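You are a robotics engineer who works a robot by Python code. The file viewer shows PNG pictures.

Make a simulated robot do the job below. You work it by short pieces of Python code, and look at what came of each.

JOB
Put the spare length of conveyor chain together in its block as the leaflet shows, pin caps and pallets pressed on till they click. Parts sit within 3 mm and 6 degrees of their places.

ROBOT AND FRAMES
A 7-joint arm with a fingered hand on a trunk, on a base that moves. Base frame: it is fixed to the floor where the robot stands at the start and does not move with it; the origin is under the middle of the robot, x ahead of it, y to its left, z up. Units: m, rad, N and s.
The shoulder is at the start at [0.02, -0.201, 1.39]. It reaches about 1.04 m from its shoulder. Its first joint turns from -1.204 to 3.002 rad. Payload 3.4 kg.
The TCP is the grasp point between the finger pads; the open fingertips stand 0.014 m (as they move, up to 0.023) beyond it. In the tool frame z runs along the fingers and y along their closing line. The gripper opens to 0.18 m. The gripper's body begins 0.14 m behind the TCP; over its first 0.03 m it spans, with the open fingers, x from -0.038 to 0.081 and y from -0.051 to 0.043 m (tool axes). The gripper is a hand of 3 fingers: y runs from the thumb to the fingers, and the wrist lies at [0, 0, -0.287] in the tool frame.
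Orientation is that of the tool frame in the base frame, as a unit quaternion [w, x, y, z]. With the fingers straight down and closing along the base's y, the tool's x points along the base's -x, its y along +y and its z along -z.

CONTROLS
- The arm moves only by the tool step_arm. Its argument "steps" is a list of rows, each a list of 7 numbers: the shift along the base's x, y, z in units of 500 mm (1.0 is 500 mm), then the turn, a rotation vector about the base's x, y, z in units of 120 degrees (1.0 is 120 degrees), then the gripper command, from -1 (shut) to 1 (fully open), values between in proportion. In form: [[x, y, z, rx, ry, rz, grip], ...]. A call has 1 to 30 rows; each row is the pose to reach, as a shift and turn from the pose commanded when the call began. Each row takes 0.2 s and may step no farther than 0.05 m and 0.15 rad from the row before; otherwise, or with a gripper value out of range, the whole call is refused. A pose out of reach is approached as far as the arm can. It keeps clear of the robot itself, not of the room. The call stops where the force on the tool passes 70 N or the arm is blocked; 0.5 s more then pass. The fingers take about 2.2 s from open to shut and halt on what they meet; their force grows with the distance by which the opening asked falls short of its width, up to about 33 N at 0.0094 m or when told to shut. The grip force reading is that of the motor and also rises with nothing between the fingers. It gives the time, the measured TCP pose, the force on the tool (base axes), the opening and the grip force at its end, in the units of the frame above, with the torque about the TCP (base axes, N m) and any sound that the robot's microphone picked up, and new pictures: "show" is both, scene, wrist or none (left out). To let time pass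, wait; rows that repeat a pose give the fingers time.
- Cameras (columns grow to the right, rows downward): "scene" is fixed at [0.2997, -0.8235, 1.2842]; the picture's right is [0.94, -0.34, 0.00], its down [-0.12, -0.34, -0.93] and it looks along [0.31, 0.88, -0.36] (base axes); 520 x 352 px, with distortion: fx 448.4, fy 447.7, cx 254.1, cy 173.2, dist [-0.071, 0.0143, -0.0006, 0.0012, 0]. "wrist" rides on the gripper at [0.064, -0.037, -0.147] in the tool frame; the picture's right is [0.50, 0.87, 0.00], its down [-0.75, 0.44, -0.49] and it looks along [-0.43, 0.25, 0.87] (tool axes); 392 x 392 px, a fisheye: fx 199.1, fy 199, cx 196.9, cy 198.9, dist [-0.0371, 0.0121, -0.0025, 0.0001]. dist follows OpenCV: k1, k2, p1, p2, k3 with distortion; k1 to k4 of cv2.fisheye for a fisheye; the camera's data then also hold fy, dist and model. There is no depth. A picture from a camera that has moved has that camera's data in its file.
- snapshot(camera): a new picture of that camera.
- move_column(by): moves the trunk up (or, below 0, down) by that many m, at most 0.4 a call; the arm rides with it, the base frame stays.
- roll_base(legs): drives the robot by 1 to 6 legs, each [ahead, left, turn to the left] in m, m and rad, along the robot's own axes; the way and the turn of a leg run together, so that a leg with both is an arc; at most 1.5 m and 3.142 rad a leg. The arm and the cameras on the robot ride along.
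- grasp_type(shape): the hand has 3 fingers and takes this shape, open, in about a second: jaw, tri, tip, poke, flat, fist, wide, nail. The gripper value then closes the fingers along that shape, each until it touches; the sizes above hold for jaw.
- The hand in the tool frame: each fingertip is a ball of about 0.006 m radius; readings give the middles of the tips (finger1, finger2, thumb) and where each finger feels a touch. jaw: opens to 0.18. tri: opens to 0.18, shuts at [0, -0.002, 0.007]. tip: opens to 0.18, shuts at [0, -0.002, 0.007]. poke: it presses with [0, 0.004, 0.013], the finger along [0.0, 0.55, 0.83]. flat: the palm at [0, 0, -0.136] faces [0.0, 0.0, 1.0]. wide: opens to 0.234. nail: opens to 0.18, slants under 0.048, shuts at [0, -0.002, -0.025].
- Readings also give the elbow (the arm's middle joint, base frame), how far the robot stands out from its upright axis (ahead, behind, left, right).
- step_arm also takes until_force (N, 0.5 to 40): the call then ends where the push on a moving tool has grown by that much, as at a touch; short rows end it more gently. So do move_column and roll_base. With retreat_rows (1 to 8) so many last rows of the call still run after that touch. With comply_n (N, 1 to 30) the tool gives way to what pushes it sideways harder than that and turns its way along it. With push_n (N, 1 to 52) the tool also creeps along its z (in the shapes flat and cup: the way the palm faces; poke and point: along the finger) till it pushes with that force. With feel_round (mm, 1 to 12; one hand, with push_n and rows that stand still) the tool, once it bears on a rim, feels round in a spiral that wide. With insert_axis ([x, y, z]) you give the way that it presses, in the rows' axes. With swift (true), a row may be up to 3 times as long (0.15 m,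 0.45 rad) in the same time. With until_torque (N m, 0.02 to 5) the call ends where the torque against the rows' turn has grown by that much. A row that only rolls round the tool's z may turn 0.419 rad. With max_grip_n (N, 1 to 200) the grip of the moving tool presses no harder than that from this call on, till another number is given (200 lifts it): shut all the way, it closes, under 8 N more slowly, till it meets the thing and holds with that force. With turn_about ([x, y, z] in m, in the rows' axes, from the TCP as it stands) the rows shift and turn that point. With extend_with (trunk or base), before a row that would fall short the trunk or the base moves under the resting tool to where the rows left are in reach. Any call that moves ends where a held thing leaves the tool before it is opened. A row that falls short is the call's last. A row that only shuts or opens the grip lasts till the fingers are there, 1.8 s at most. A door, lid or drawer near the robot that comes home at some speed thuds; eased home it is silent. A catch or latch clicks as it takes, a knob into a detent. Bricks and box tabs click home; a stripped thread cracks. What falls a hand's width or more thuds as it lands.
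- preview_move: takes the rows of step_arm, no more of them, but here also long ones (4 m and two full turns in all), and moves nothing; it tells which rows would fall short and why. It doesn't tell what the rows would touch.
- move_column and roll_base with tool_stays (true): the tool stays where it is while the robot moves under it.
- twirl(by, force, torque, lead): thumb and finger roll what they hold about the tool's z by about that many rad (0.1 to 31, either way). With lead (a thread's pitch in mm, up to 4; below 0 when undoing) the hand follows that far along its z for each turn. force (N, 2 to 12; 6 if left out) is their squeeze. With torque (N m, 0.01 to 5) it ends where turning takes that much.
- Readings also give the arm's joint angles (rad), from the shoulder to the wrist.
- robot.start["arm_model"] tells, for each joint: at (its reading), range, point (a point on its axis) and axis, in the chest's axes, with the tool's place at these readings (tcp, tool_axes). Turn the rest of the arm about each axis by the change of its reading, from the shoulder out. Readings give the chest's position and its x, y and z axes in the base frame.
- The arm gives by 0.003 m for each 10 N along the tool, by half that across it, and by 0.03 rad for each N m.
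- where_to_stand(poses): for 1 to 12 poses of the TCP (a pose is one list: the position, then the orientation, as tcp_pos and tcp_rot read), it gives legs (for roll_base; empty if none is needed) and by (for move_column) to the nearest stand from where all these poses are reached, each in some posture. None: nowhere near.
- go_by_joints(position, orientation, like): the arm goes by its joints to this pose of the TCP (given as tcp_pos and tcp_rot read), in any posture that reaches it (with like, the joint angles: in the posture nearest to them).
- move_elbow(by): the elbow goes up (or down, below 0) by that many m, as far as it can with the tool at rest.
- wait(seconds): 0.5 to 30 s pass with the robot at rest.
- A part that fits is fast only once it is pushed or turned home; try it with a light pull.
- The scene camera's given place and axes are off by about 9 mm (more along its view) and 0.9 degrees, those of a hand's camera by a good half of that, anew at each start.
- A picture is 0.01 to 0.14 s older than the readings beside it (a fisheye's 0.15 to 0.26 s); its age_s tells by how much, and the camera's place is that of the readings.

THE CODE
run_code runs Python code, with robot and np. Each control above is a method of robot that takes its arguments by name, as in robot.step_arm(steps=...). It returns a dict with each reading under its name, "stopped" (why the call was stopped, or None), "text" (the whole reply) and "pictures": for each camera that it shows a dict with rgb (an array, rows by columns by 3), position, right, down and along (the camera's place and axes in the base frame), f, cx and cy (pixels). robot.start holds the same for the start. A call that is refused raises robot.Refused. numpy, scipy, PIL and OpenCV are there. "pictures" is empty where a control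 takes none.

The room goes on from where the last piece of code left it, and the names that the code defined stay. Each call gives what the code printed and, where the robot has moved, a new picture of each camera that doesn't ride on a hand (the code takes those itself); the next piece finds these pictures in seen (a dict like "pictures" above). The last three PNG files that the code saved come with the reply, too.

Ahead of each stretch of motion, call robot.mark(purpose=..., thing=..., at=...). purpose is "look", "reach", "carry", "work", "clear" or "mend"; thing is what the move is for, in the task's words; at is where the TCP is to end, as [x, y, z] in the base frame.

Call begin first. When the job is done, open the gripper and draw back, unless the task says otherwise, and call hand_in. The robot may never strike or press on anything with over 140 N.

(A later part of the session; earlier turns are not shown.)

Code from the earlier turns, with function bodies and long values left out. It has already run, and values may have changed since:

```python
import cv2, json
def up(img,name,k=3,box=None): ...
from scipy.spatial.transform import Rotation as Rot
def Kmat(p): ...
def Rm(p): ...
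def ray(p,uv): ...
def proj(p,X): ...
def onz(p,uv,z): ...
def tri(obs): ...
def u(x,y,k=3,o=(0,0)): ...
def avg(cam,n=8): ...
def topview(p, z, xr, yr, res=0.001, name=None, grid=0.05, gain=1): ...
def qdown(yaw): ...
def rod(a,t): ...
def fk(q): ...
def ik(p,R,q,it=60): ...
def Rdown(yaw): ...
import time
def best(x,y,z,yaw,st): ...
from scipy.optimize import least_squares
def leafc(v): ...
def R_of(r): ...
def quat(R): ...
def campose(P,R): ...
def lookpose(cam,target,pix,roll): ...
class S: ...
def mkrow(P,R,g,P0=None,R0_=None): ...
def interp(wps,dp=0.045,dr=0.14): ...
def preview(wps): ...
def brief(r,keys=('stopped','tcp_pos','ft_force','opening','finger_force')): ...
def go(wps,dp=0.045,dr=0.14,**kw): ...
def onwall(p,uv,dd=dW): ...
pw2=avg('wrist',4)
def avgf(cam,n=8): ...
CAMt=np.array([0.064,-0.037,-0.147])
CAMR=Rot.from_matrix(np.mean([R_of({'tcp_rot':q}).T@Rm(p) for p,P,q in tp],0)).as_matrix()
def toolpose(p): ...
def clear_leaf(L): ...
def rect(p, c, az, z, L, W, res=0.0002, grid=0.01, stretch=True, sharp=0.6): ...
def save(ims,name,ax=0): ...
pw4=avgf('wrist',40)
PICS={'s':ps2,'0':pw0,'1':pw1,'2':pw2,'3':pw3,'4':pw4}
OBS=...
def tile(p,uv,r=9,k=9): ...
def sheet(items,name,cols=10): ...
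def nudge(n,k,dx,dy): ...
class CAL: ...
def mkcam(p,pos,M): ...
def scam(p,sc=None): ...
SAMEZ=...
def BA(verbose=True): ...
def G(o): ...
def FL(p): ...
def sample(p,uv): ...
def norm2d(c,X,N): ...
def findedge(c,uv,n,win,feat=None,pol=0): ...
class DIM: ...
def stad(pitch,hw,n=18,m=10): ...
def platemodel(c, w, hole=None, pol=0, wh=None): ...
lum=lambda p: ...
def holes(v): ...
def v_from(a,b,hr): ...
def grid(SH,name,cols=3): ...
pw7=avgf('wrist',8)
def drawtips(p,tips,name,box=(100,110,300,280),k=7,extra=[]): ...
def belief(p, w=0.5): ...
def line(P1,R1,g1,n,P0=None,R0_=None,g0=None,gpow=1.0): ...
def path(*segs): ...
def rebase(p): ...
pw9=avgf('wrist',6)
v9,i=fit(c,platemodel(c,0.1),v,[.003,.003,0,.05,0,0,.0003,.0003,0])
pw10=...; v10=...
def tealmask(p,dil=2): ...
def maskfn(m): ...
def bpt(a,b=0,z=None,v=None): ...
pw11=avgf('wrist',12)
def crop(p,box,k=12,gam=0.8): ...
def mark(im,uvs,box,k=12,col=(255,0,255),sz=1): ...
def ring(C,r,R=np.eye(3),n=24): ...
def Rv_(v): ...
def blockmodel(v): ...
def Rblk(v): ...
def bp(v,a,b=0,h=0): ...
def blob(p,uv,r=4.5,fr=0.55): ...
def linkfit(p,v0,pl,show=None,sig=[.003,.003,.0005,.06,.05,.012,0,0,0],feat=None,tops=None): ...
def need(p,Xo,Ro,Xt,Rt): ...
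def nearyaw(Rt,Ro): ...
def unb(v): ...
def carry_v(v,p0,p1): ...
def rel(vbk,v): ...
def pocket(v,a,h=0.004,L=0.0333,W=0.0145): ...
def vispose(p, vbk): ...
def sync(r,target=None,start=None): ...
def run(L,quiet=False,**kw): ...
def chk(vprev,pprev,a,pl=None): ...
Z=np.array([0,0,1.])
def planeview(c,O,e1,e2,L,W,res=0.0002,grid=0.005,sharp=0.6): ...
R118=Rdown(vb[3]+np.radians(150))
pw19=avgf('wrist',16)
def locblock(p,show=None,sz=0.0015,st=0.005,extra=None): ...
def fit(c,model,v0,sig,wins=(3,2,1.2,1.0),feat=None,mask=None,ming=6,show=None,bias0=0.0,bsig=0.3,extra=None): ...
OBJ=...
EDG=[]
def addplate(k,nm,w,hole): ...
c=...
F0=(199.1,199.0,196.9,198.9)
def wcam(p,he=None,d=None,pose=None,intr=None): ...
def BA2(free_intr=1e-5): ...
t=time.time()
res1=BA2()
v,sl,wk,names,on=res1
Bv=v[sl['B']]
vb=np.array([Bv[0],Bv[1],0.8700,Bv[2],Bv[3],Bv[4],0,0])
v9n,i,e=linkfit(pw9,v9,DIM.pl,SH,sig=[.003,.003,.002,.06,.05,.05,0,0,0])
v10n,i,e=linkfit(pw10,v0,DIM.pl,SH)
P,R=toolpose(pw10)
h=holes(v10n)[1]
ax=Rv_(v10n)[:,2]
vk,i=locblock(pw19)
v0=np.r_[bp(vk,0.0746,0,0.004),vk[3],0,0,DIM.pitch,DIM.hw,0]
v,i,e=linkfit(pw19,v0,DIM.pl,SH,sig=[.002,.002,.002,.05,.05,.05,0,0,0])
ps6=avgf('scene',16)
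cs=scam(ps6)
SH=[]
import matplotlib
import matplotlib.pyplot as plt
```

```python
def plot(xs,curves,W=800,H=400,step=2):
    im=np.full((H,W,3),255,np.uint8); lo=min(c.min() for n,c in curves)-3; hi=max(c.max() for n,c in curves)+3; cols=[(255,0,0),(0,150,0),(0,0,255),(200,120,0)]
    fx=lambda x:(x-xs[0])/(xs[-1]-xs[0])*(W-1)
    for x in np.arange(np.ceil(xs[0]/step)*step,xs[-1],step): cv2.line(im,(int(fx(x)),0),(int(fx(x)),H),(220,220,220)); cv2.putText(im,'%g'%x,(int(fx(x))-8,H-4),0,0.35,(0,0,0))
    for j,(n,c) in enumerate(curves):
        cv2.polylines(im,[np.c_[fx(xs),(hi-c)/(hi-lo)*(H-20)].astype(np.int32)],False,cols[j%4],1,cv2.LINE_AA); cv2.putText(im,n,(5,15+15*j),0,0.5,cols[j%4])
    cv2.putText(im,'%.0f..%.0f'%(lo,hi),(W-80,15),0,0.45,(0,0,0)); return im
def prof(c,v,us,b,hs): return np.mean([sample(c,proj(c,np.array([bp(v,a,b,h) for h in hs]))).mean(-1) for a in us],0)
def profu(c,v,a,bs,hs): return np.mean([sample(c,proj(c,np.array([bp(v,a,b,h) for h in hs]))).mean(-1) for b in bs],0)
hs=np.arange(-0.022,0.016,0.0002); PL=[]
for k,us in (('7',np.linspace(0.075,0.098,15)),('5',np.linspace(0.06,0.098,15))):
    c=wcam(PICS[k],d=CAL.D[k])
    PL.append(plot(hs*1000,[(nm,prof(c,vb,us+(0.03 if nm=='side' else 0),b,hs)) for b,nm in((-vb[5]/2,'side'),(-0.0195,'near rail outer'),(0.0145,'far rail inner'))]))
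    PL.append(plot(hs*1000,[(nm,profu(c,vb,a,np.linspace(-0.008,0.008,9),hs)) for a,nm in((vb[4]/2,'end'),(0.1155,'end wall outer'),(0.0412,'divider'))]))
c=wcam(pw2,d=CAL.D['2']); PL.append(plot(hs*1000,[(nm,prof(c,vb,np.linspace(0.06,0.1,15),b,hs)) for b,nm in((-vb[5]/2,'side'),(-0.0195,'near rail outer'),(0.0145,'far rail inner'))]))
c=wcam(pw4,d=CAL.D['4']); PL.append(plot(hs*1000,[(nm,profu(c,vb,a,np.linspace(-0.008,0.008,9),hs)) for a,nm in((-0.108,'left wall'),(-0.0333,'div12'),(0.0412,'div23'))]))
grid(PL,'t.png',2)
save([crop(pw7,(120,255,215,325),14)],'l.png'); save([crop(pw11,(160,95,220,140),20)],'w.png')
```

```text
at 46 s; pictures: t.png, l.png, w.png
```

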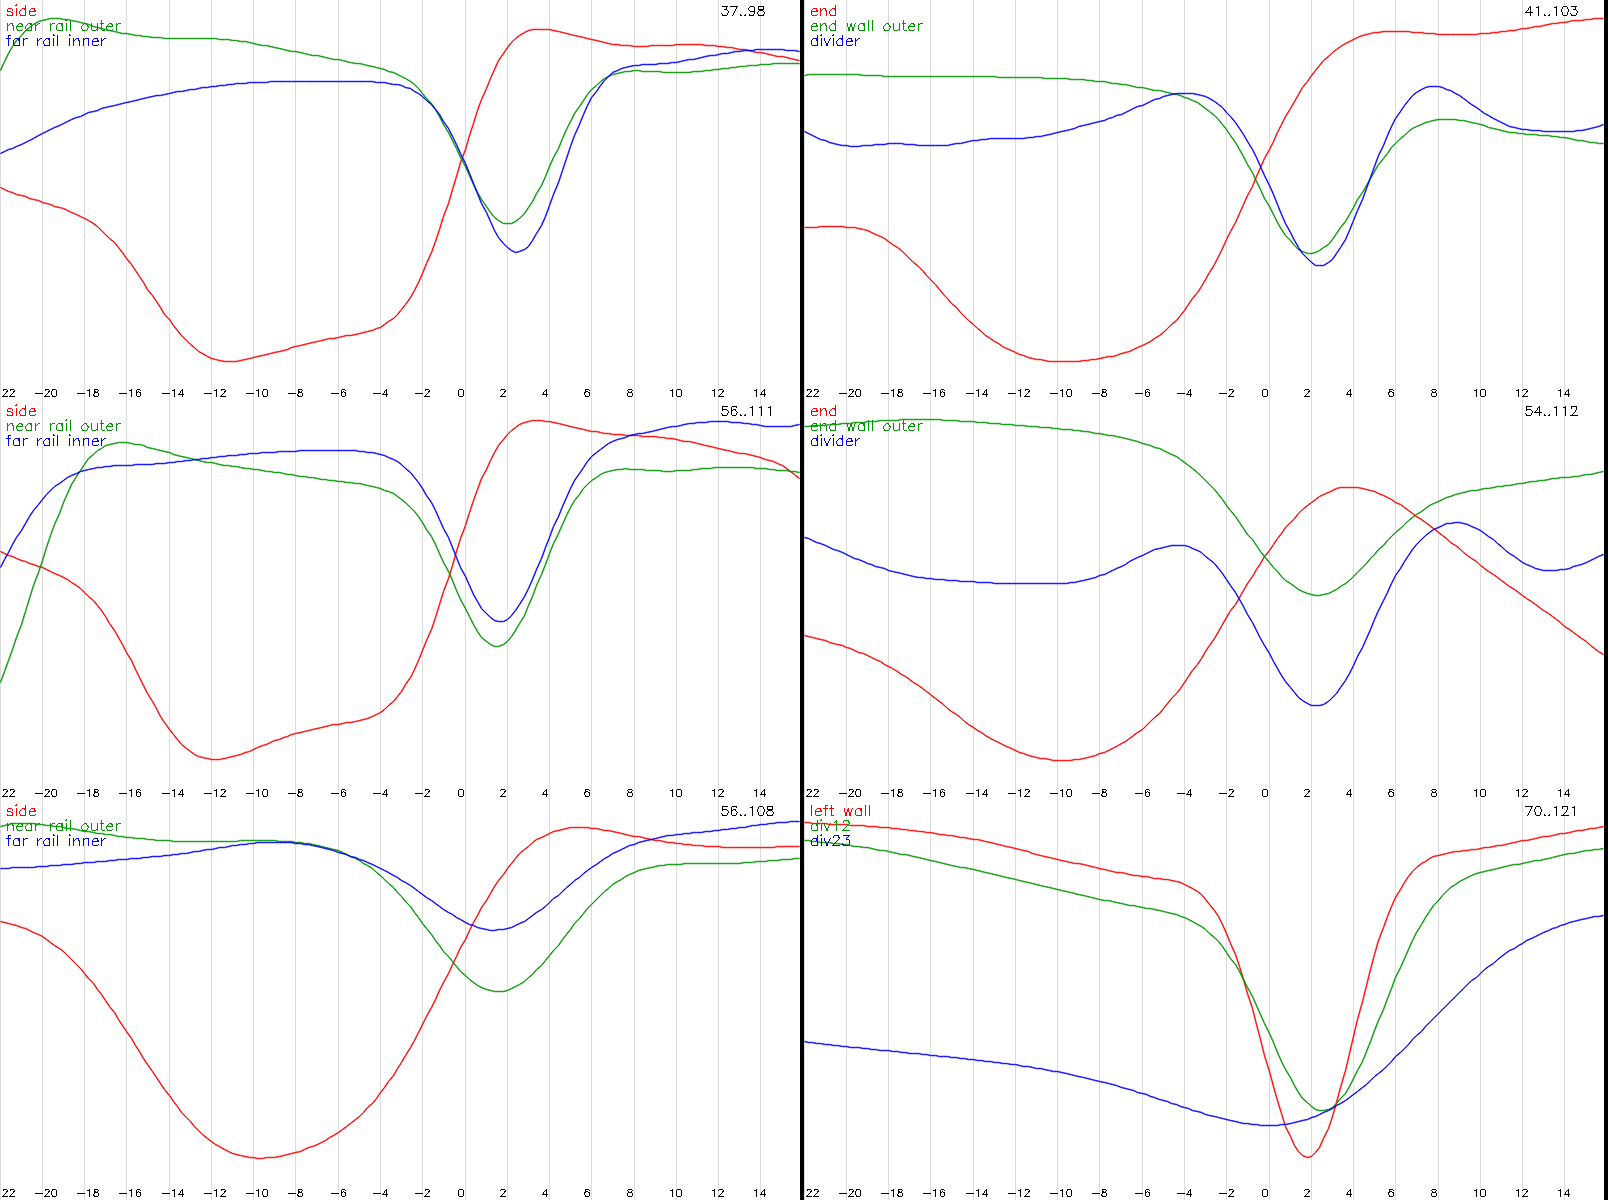

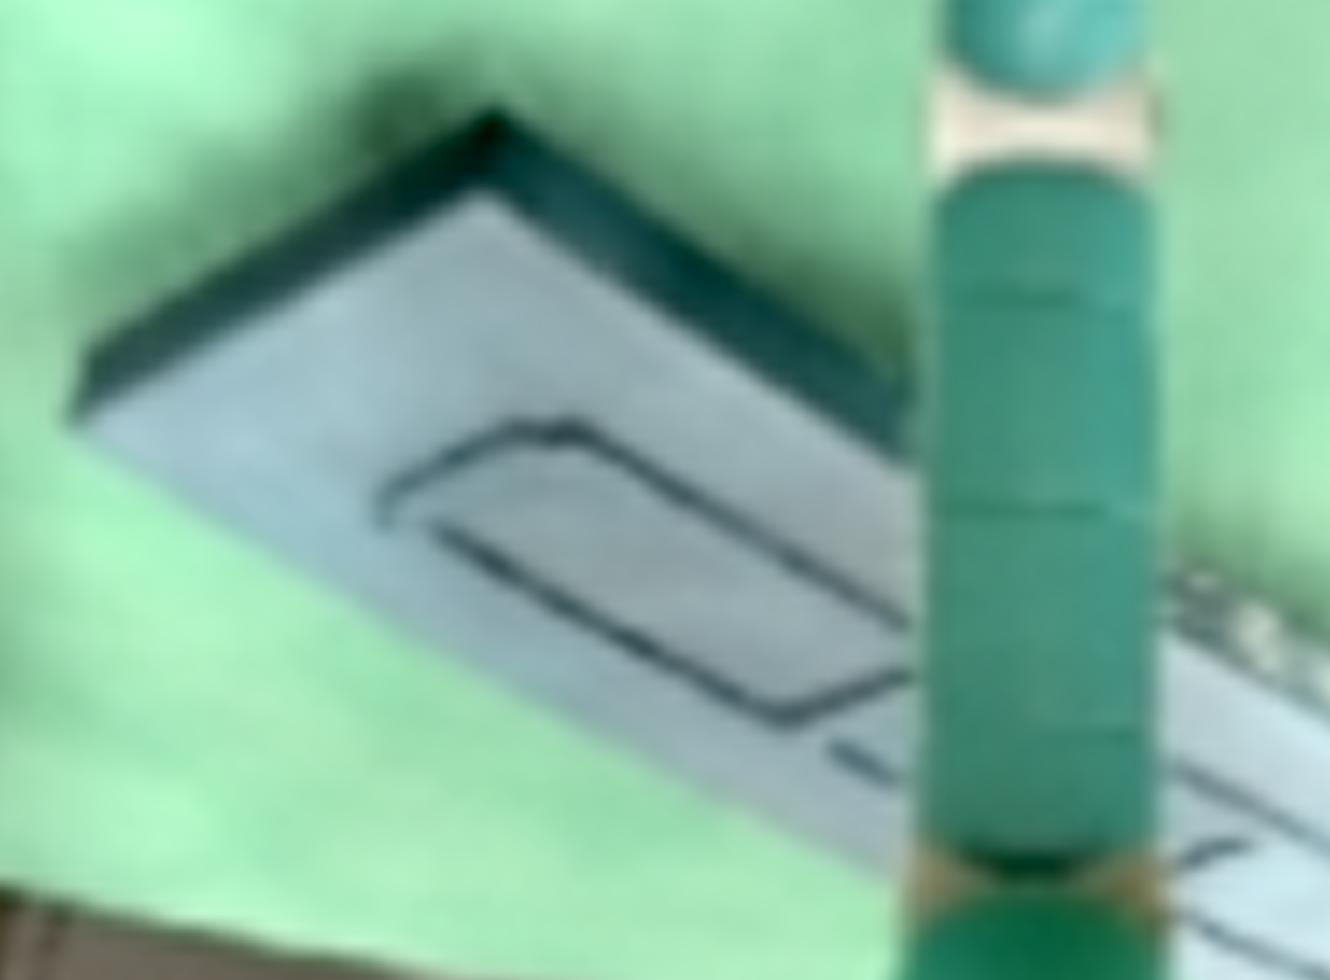

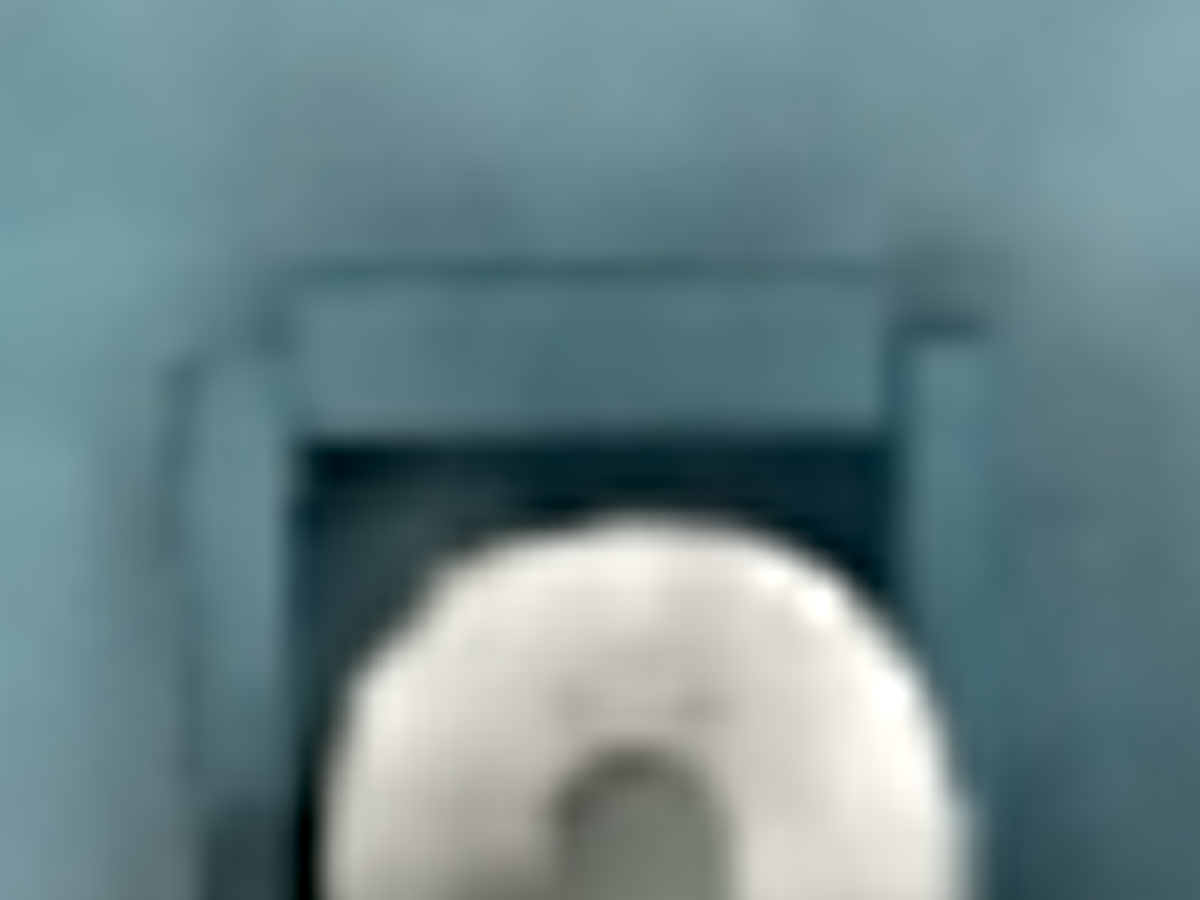

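```python
GOFF=np.array([-0.0003,0.0014,0.0])   # where the grip centre appears in the calibrated tool frame
def curve(pts,rad=0.05):
    pts=[np.array(p,float) for p in pts]; out=[pts[0]]
    for i in range(1,len(pts)-1):
        a,b,c=pts[i-1],pts[i],pts[i+1]; la,lc=np.linalg.norm(a-b),np.linalg.norm(c-b)
        ra=min(rad,la*(0.5 if i>1 else 0.7)); rc=min(rad,lc*(0.5 if i<len(pts)-2 else 0.9))
        p0=b+(a-b)/la*ra; p2=b+(c-b)/lc*rc
        out+=[(1-t)**2*p0+2*t*(1-t)*b+t*t*p2 for t in np.linspace(0,1,12)]
    out.append(pts[-1]); out=np.array(out); s=np.r_[0,np.cumsum(np.linalg.norm(np.diff(out,axis=0),axis=1))]
    return out,s
def flow(pts,R1=None,g1=None,vmax=0.045,v0=0.012,v1=0.003,acc=0.012,rad=0.05,turn=None,gwin=(0.15,0.7),rwin=(0.08,0.88),nmin=1,start=None):
    P0,R0s,g0=start or (S.P,S.R,S.g); C,s=curve([P0]+list(pts),rad); Ltot=s[-1]; R1=R0s if R1 is None else R1; g1=g0 if g1 is None else g1
    if turn is None: rv=Rot.from_matrix(R1@R0s.T).as_rotvec(); Rf=lambda t:Rot.from_rotvec(rv*t).as_matrix()@R0s; ang=np.linalg.norm(rv)
    else:
        rv=Rot.from_matrix(R1@(rod([0,0,1.],turn)@R0s).T).as_rotvec(); Rf=lambda t:Rot.from_rotvec(rv*t).as_matrix()@rod([0,0,1.],turn*t)@R0s; ang=abs(turn)+np.linalg.norm(rv)
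    n=max(nmin,int(np.ceil(ang/0.135/(rwin[1]-rwin[0]))),int(np.ceil(abs(g1-g0)/0.17/(gwin[1]-gwin[0]))))
    while True:
        k=np.arange(n); vv=np.minimum(np.minimum(v0+acc*k,v1+acc*0.7*(n-1-k)),vmax)
        if vv.sum()>=Ltot: break
        n+=1
    lo,hi=0,vmax
    for it in range(40):
        m=(lo+hi)/2
        if np.minimum(vv,m).sum()>Ltot: hi=m
        else: lo=m
    d=np.cumsum(np.minimum(vv,hi)); d*=Ltot/d[-1]; L=[]
    for j,x in enumerate(d):
        t=(j+1)/n; fr=np.clip((t-rwin[0])/(rwin[1]-rwin[0]),0,1); fg=np.clip((t-gwin[0])/(gwin[1]-gwin[0]),0,1)
        L.append((np.array([np.interp(x,s,C[:,i]) for i in range(3)]),Rf(fr),g0+(g1-g0)*fg))
    return L
def safe_run(L,**kw):
    idx=np.unique(np.linspace(0,len(L)-1,min(len(L),30)).round().astype(int))
    pv=robot.preview_move(steps=[mkrow(*L[i]) for i in idx])['text']
    if 'every row is in reach' not in pv: print('PREVIEW:',pv); return None
    return run(L,**kw)
def yaw_of(R): return np.arctan2(-R[1,0],-R[0,0])
def state(r=None):
    r=r or S.last; print('t',r['time'],'elbow',r['elbow'],'q',r['joint angles'],'tips',r['fingertips'])
pinB=np.array([0.712,0.053]); Rg=Rdown(np.radians(100))
robot.mark(purpose='reach',thing='brass pin link',at=[0.712,0.053,0.884])
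L=flow([[S.P[0]+0.02,S.P[1]-0.05,0.965],[0.70,0.10,0.965],[*pinB,0.925]],Rg,G(0.028))
r=safe_run(L); state()
p=avgf('wrist',10); up(p['rgb'],'w.png',4); pB0=p; print(toolpose(p)[0],S.P)
```

```text
{'stopped': None, 'tcp_pos': [0.7107, 0.0536, 0.9228], 'ft_force': [-0.1, 1.5, -0.5], 'opening': 0.0291, 'finger_force': 0.1}
   joints allow a turn about the tool's z of : [2.269, -3.665]
t 50.6 elbow [0.5063, -0.219, 1.3275] q [1.407, 1.911, -1.737, 1.635, -1.536, 1.239, 0.677] tips [[0.0182, 0.0106, 0.0071], [-0.0186, 0.0104, 0.0076], [0.0, -0.0209, 0.0069]]
[0.7095 0.053  0.9229] [0.712 0.053 0.925]
at 51 s; pictures: scene, w.png
```

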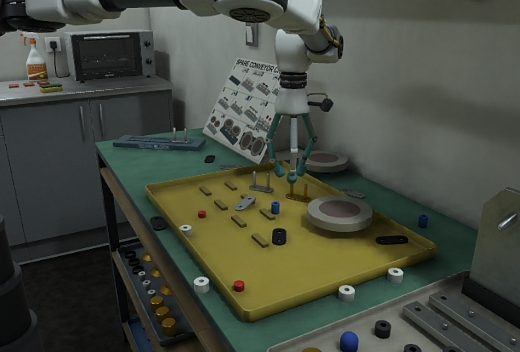

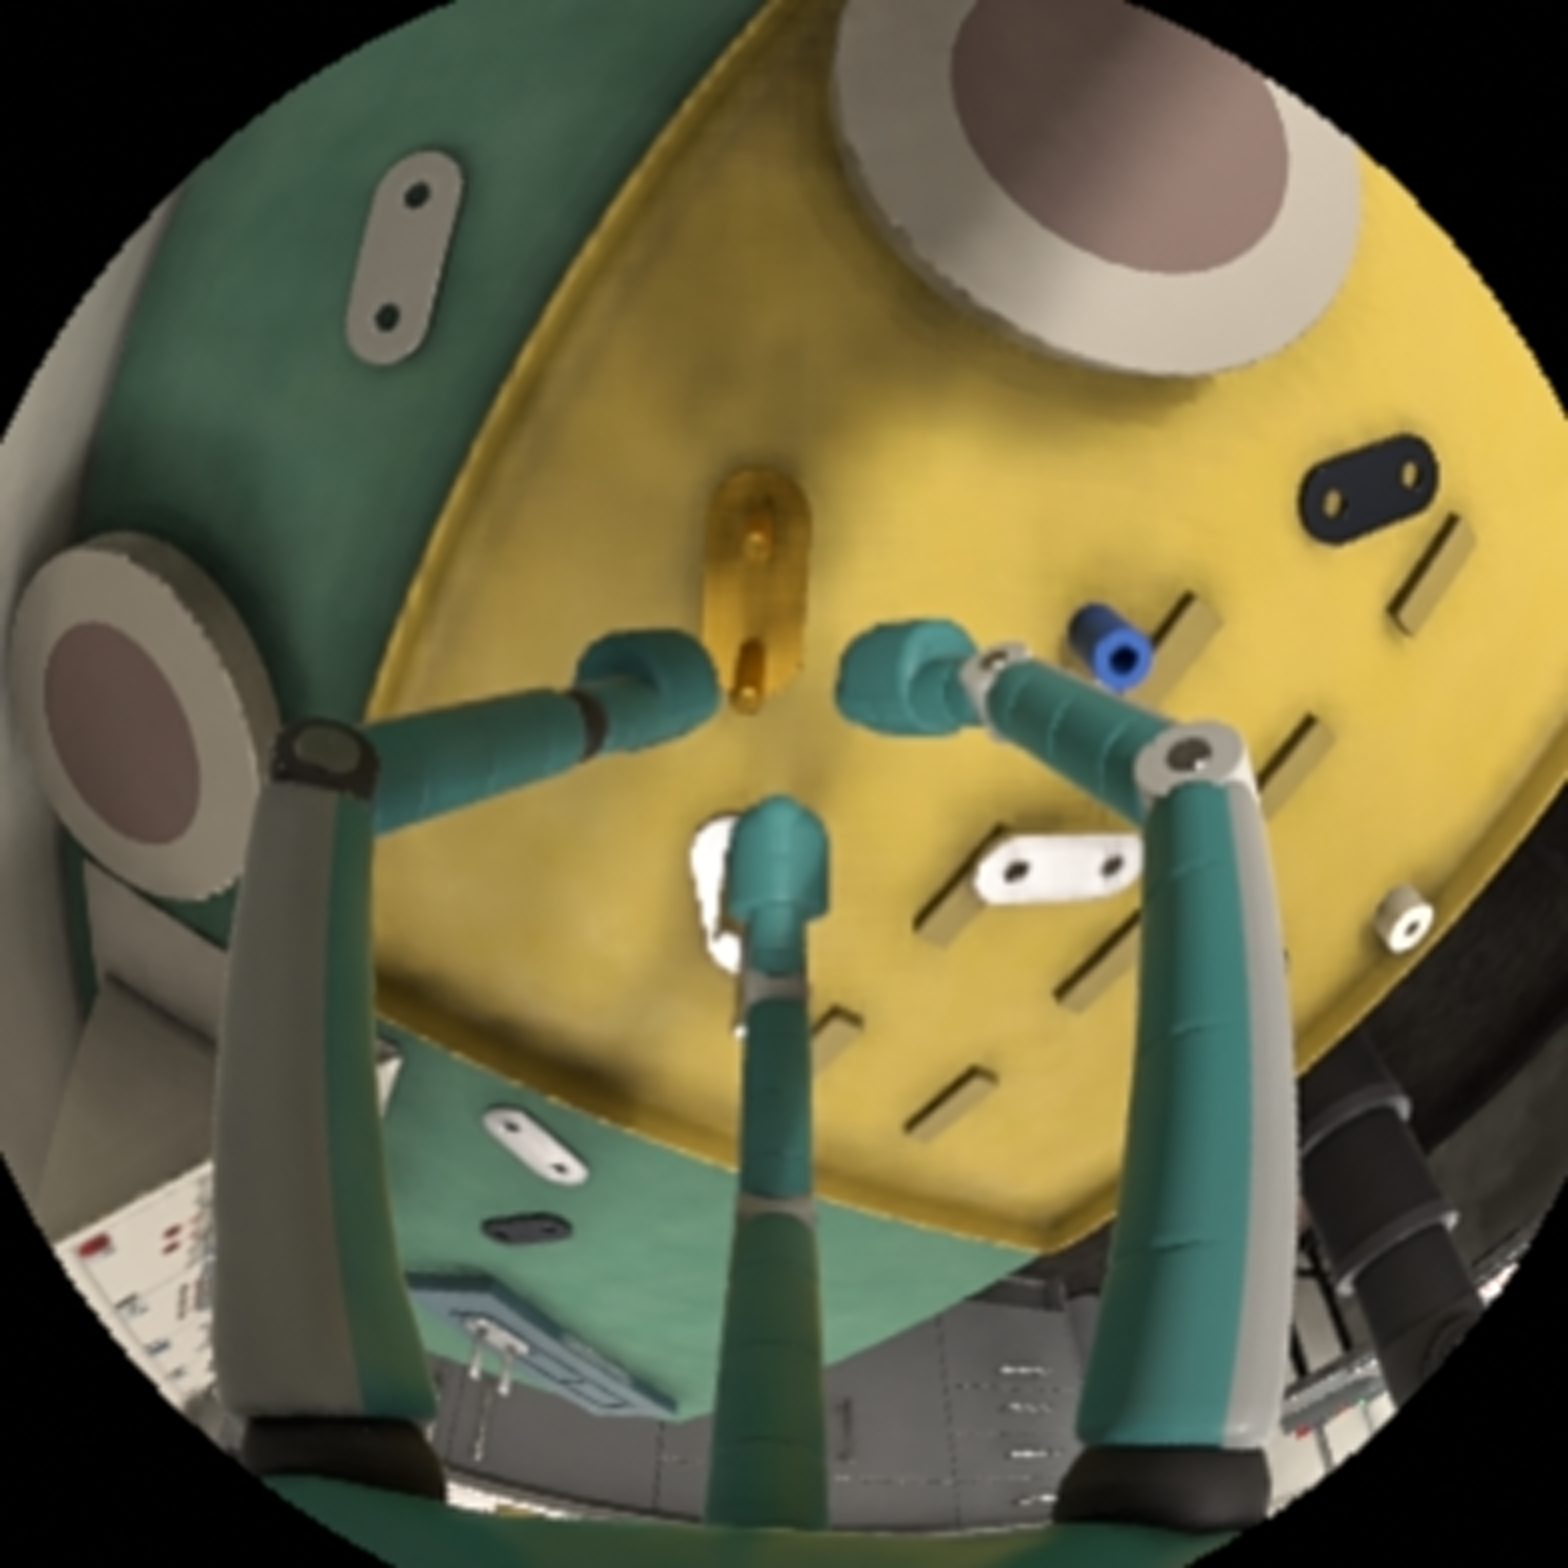

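```python
p=pB0; c=wcam(p); SH=[]; tm=maskfn(tealmask(p))
blue=lambda q:q[...,2]-0.25*q[...,0]
vBr,i=fit(c,platemodel(c,0.5,pol=1),v_from(onz(c,u(762,505,4),0.861),onz(c,u(752,655,4),0.861),0),[.003,.003,.002,.05,0,0,0,0,0],feat=blue,mask=tm,ming=3,show=SH,bsig=0.1); print(vBr,i)
vk1,i=fit(c,platemodel(c,0.9,True),v_from(onz(c,u(1332,502,4),0.861),onz(c,u(1411,474,4),0.861),DIM.hk),[.003,.003,.003,.05,0,0,0,0,0],show=SH,bsig=0.1); print('k1',vk1,i)
vs2,i=fit(c,platemodel(c,0.1,True),v_from(onz(c,u(417,195,4),0.857),onz(c,u(387,318,4),0.857),DIM.hk),[.003,.003,.003,.05,0,0,0,0,0],show=SH,bsig=0.1); print('s2',vs2,i)
h=holes(vBr); bx=(165,108,215,188); im=crop(p,bx,9)
for x in h: mark(im,proj(c,ring(x,0.0035)),bx,9,(0,255,255)); mark(im,proj(c,ring(x+Z*0.036,0.0035)),bx,9,(255,0,0))
grid(SH+[im],'t.png',4); print(h)
print(tri([(c,u(747,697,4)),(cs,u(933,395,18,(240,160)))]),tri([(c,u(757,543,4)),(cs,u(1186,443,18,(240,160)))]))
```

```text
[0.7253 0.0429 0.8637 2.2033 0.     0.     0.0373 0.0138 0.    ] {'n': 47, 'N': 56, 'med': 0.16, 'inl': 0.72, 'bias': 0.03}
k1 [ 0.6061 -0.117   0.8598 -1.9955  0.      0.      0.0373  0.0138  0.0043] {'n': 84, 'N': 84, 'med': 0.07, 'inl': 1.0, 'bias': -0.11}
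s2 [0.8667 0.0252 0.8564 1.9967 0.     0.     0.0373 0.0138 0.0043] {'n': 84, 'N': 84, 'med': 0.07, 'inl': 1.0, 'bias': 0.16}
[[0.7363 0.0278 0.8637]
 [0.7143 0.0579 0.8637]]
(array([0.714 , 0.0574, 0.8954]), [0.4, 0.4]) (array([0.7356, 0.0267, 0.897 ]), [0.3, 0.3])
at 51 s; pictures: t.png
```

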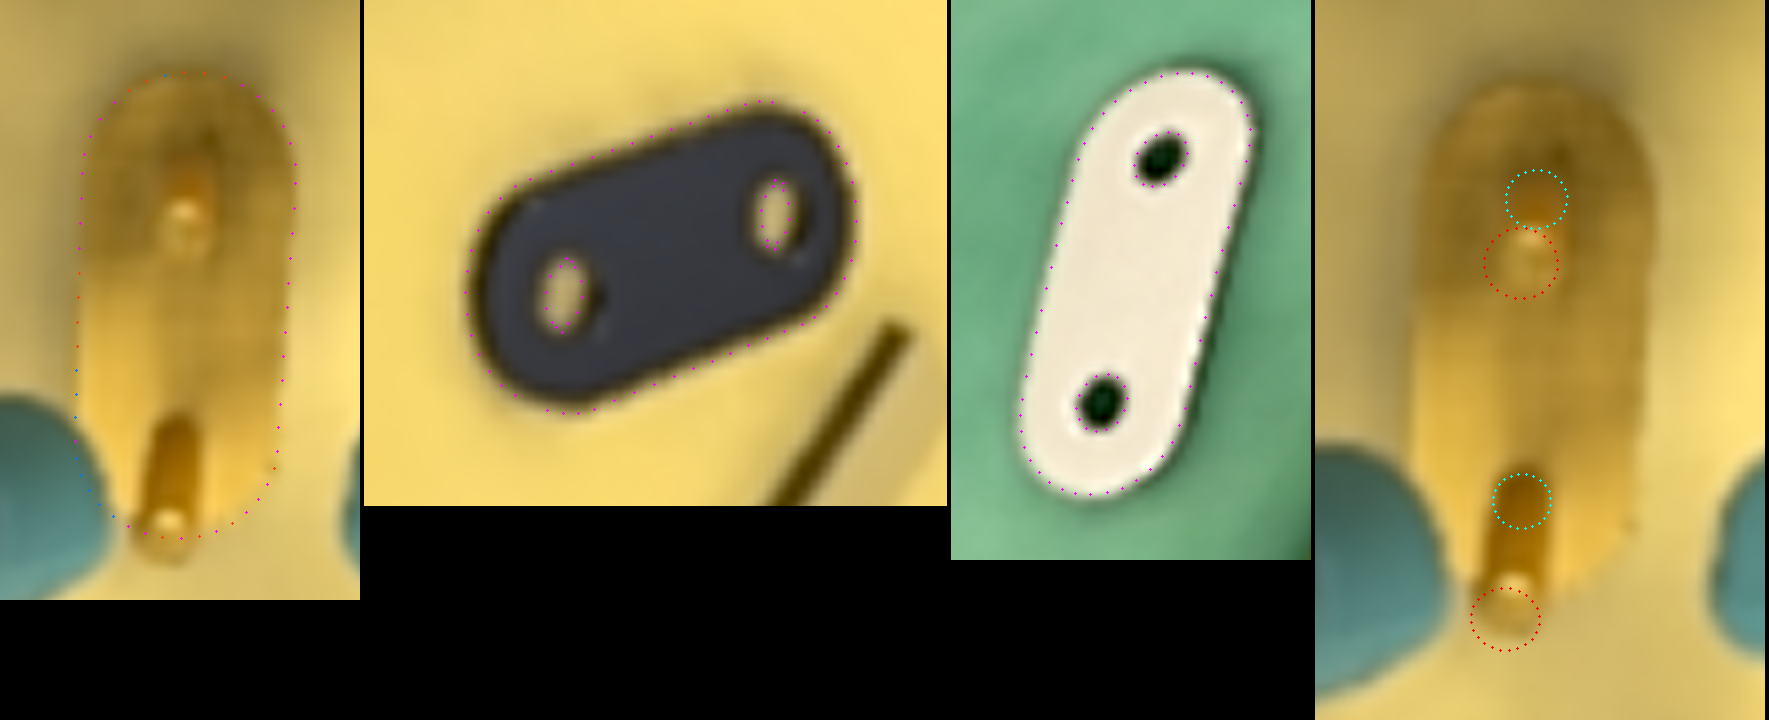

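```python
def blob2(p,uv,feat,r=4.0): 
    uv=np.array(uv,float)
    for it in range(4):
        g=np.arange(-r,r+.01,.25); A,B=np.meshgrid(g,g); q=np.stack([A+uv[0],B+uv[1]],-1); l=feat(sample(p,q)); ins=A*A+B*B<r*r
        lo,hi=np.percentile(l[ins],[8,92]); w=((l-lo)/(hi-lo)-0.4).clip(0,0.3)*ins; uv=(q*w[...,None]).sum((0,1))/w.sum()
    return uv
rebase(pB0); Rg=Rdown(vBr[3]-np.radians(30)); Pg=np.array([0.7141,0.0576,0.883])-Rg@GOFF
r=run(path(([Pg[0],Pg[1],0.912],Rg,None,2),([Pg[0],Pg[1],0.886],Rg,G(0.022),3),(Pg,Rg,None,1)))
p=avgf('wrist',8); pB1=p; c=wcam(p); SH=[]; v0=vBr.copy(); v0[2]=0.860
v1,i=fit(c,platemodel(c,0.5,pol=1),v0,[.003,.003,.001,.05,0,0,0,0,0],feat=blue,mask=maskfn(tealmask(p)),ming=3,show=SH,bsig=0.1); print(v1,i); P,R=toolpose(p); off=R.T@(holes(v1)[1]-P)-GOFF; print('pin in tool',off)
SH.append(crop(p,(160,110,230,220),8))
if i['inl']>0.5 and np.hypot(*off[:2])<0.003:
    r=run([(S.P,S.R,G(0.012)),(S.P,S.R,-1),(S.P,S.R,-1)],max_grip_n=18); state()
    pB2=avgf('wrist',8); SH.append(crop(pB2,(160,110,230,220),8))
grid(SH,'t.png')
```

```text
{'stopped': None, 'tcp_pos': [0.7173, 0.0583, 0.883], 'ft_force': [0.7, 0.6, 0.1], 'opening': 0.0222, 'finger_force': 0.0}
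   joints allow a turn about the tool's z of : [2.269, -3.665]
[0.7282 0.0431 0.8587 2.1786 0.     0.     0.0373 0.0138 0.    ] {'n': 34, 'N': 56, 'med': 0.34, 'inl': 0.62, 'bias': -0.05}
pin in tool [-0.0015  0.0001  0.0251]
{'stopped': None, 'tcp_pos': [0.7185, 0.0588, 0.8824], 'ft_force': [0.2, -0.9, -0.4], 'opening': 0.0044, 'finger_force': 12.5}
   mean force : [0.05, -0.04, -0.03]
   touch : [[0.002, 0.0012, 0.0056], [-0.0058, 0.0055, 0.0072], [0.0003, -0.0016, 0.0056]]
   joints allow a turn about the tool's z of : [2.269, -3.665]
t 54.0 elbow [0.5214, -0.202, 1.3242] q [1.372, 1.85, -1.813, 1.574, -1.517, 1.129, 0.738] tips [[0.0045, 0.0007, 0.0054], [-0.0095, 0.006, 0.0072], [0.0001, -0.004, 0.0059]]
at 54 s; pictures: scene, t.png
```

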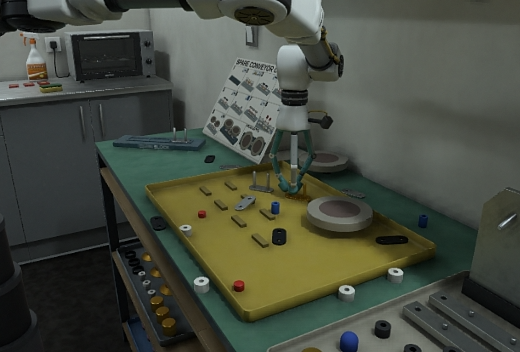

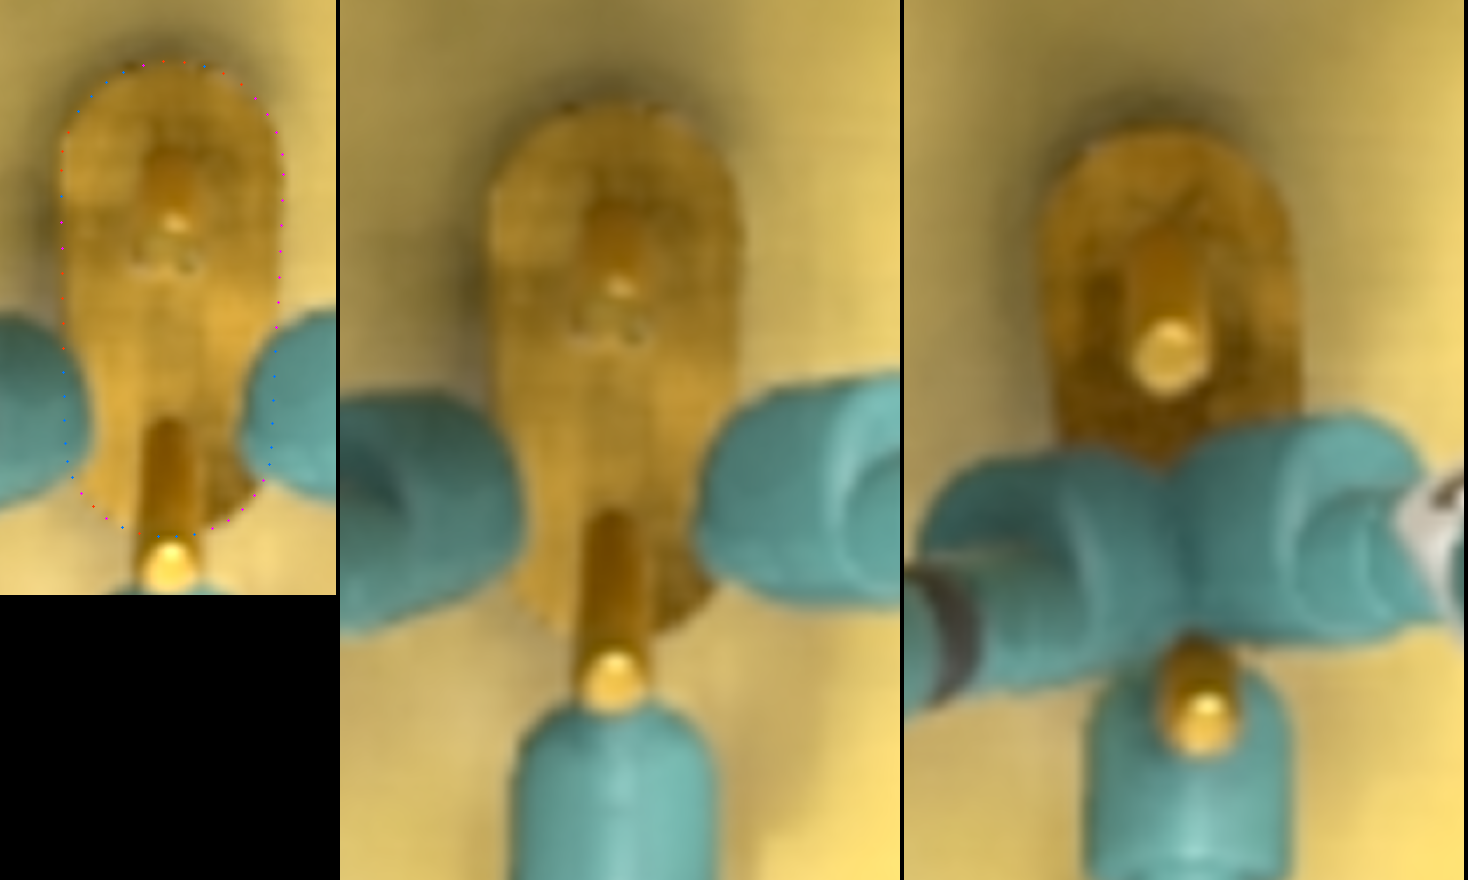

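```python
P,R=toolpose(pB2); c=wcam(pB2); SH=[]
brass=lambda q:(q[...,0]-q[...,2])/(q.sum(-1)+20)*200
v0=v1.copy(); v0[2]=P[2]-0.023
vB2,i=fit(c,platemodel(c,0.3,pol=-1),v0,[.003,.003,.0003,.05,0,0,0,0,0],feat=brass,mask=maskfn(tealmask(pB2)),ming=3,show=SH,bsig=0.1,wins=(4,3,2,1.2,1)); print(vB2,i)
Ph=bp(vb,-0.01865+0.002,0,0)+Z*(0.027+0.018)
robot.mark(purpose='carry',thing='brass pin link',at=(Ph-Z*0.018).round(4).tolist())
L=flow([[S.P[0],S.P[1],0.965],[0.60,0.30,0.97],[Ph[0]-0.008,Ph[1]-0.012,0.965],Ph],R118,vmax=0.04,v0=0.006,rad=0.04)
r=safe_run(L); state()
pB3=avgf('wrist',12); vk3,i=locblock(pB3); print((vk3-vb)*1000,i); print('cmd',S.P,'cam',toolpose(pB3)[0],'vis',vispose(pB3,vk3)[0])
c=wcam(pB3); vB3,i=fit(c,platemodel(c,0.3,pol=-1),carry_v(vB2,pB2,pB3),[.003,.003,.0003,.05,0,0,0,0,0],feat=brass,mask=maskfn(tealmask(pB3)),ming=3,show=SH,bsig=0.1,wins=(4,3,2,1.2,1)); print(i,rel(vk3,vB3))
bx=(150,60,240,220); im=crop(pB3,bx,6); mark(im,proj(c,pocket(vk3,0,0.003)),bx,6); grid(SH+[im],'t.png')
```

```text
[0.7268 0.0442 0.8595 2.2889 0.     0.     0.0373 0.0138 0.    ] {'n': 29, 'N': 56, 'med': 0.17, 'inl': 0.86, 'bias': -0.08}
{'stopped': 'stopped in row 7: the held thing left the tool; the commanded pose is now the measured one', 'tcp_pos': [0.6941, 0.1036, 0.9655], 'ft_force': [0.4, -0.3, 0.2], 'opening': 0.0002, 'finger_force': 18.3}
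   joints allow a turn about the tool's z of : [2.094, -3.665]
   stopped in row 7 : the held thing left the tool; the commanded pose is now the measured one
t 55.7 elbow [0.5218, -0.2023, 1.3316] q [1.375, 1.85, -1.581, 1.7, -1.546, 1.36, 0.819] tips [[-0.0212, 0.002, -0.0032], [0.004, -0.0134, -0.0006], [-0.0001, 0.0099, -0.0001]]
[ 0.6938 -3.02   -0.6059 -3.7484  0.      0.      3.1757  1.1649] {'n': 143, 'N': 168, 'med': 0.12, 'inl': 0.93, 'bias': 0.0}
cmd [0.6941 0.1036 0.9655] cam [0.6953 0.1039 0.9668] vis [0.6966 0.108  0.9689]
{'n': 2, 'N': 56, 'med': 0.86, 'inl': 0.5, 'bias': 0.0} (array([ 460.8334, -329.4678,   75.9053]), array([  0.254 ,   0.1205, -13.0343]))
at 57 s; pictures: scene, t.png
```

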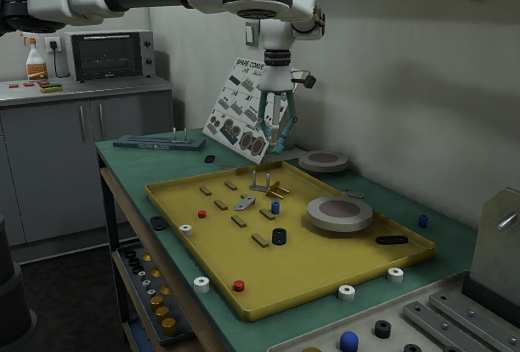

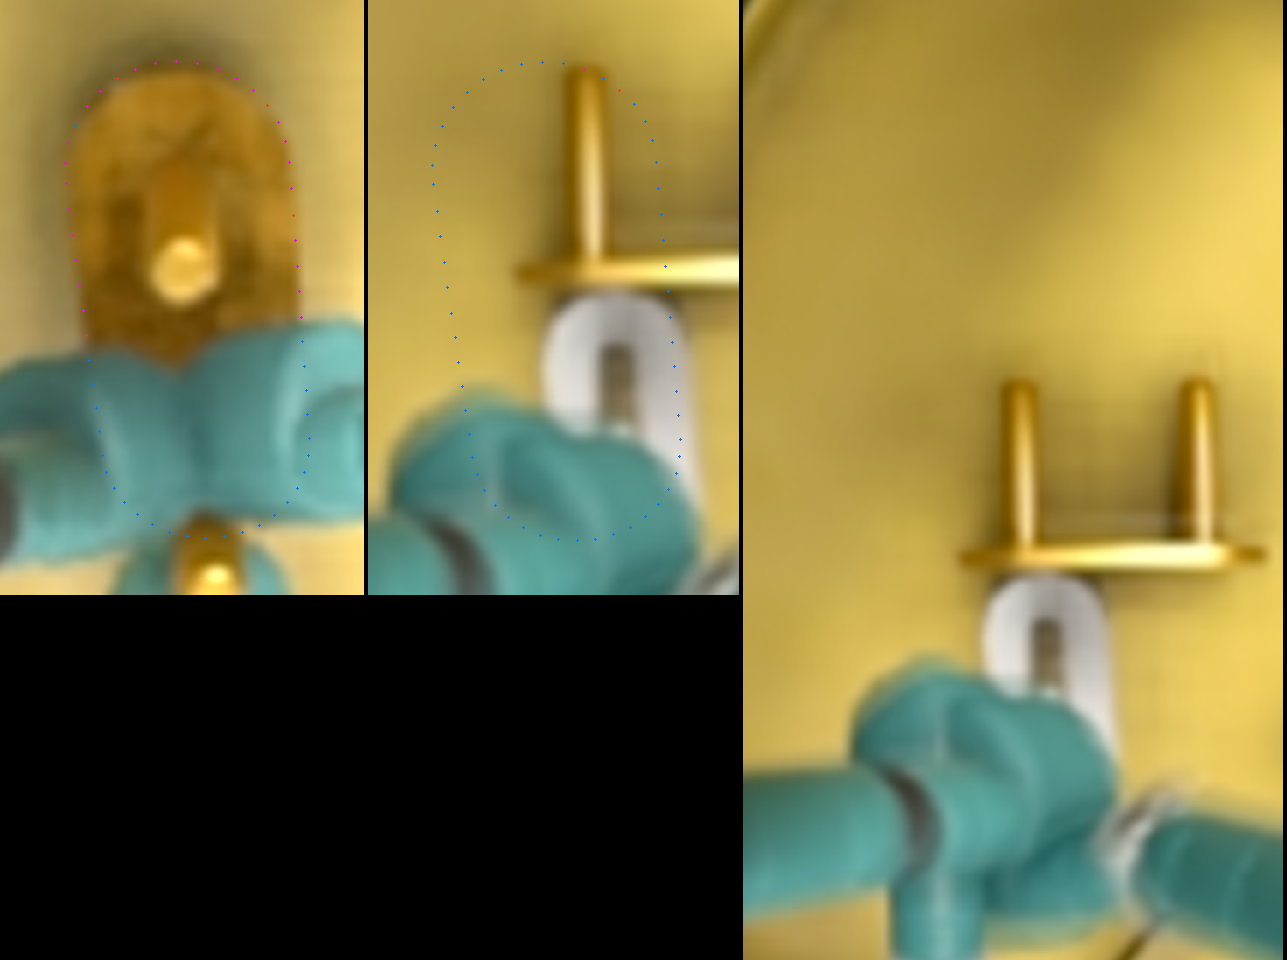

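```python
S.g=-1; Rg=Rdown(np.radians(104))
robot.mark(purpose='reach',thing='second steel pin link',at=[0.651,0.141,0.888])
r=run(flow([[0.651,0.141,0.935]],Rg,G(0.034),nmin=6,gwin=(0,0.7)),max_grip_n=200); state()
p=avgf('wrist',10); pC0=p; up(p['rgb'],'w.png',4); print(toolpose(p)[0],S.P)
ps7=avgf('scene',12); save([crop(ps7,(235,160,315,212),18)],'l.png')
```

```text
{'stopped': None, 'tcp_pos': [0.6516, 0.1424, 0.9319], 'ft_force': [0.2, 1.3, -0.6], 'opening': 0.0345, 'finger_force': 0.2}
   joints allow a turn about the tool's z of : [2.094, -3.84]
t 58.3 elbow [0.5384, -0.1803, 1.3256] q [1.407, 1.785, -1.686, 1.794, -1.606, 1.286, 0.906] tips [[0.0201, 0.0122, 0.0067], [-0.0199, 0.0121, 0.0071], [-0.0003, -0.0236, 0.0067]]
[0.6527 0.1404 0.933 ] [0.651 0.141 0.935]
at 58 s; pictures: scene, w.png, l.png
```

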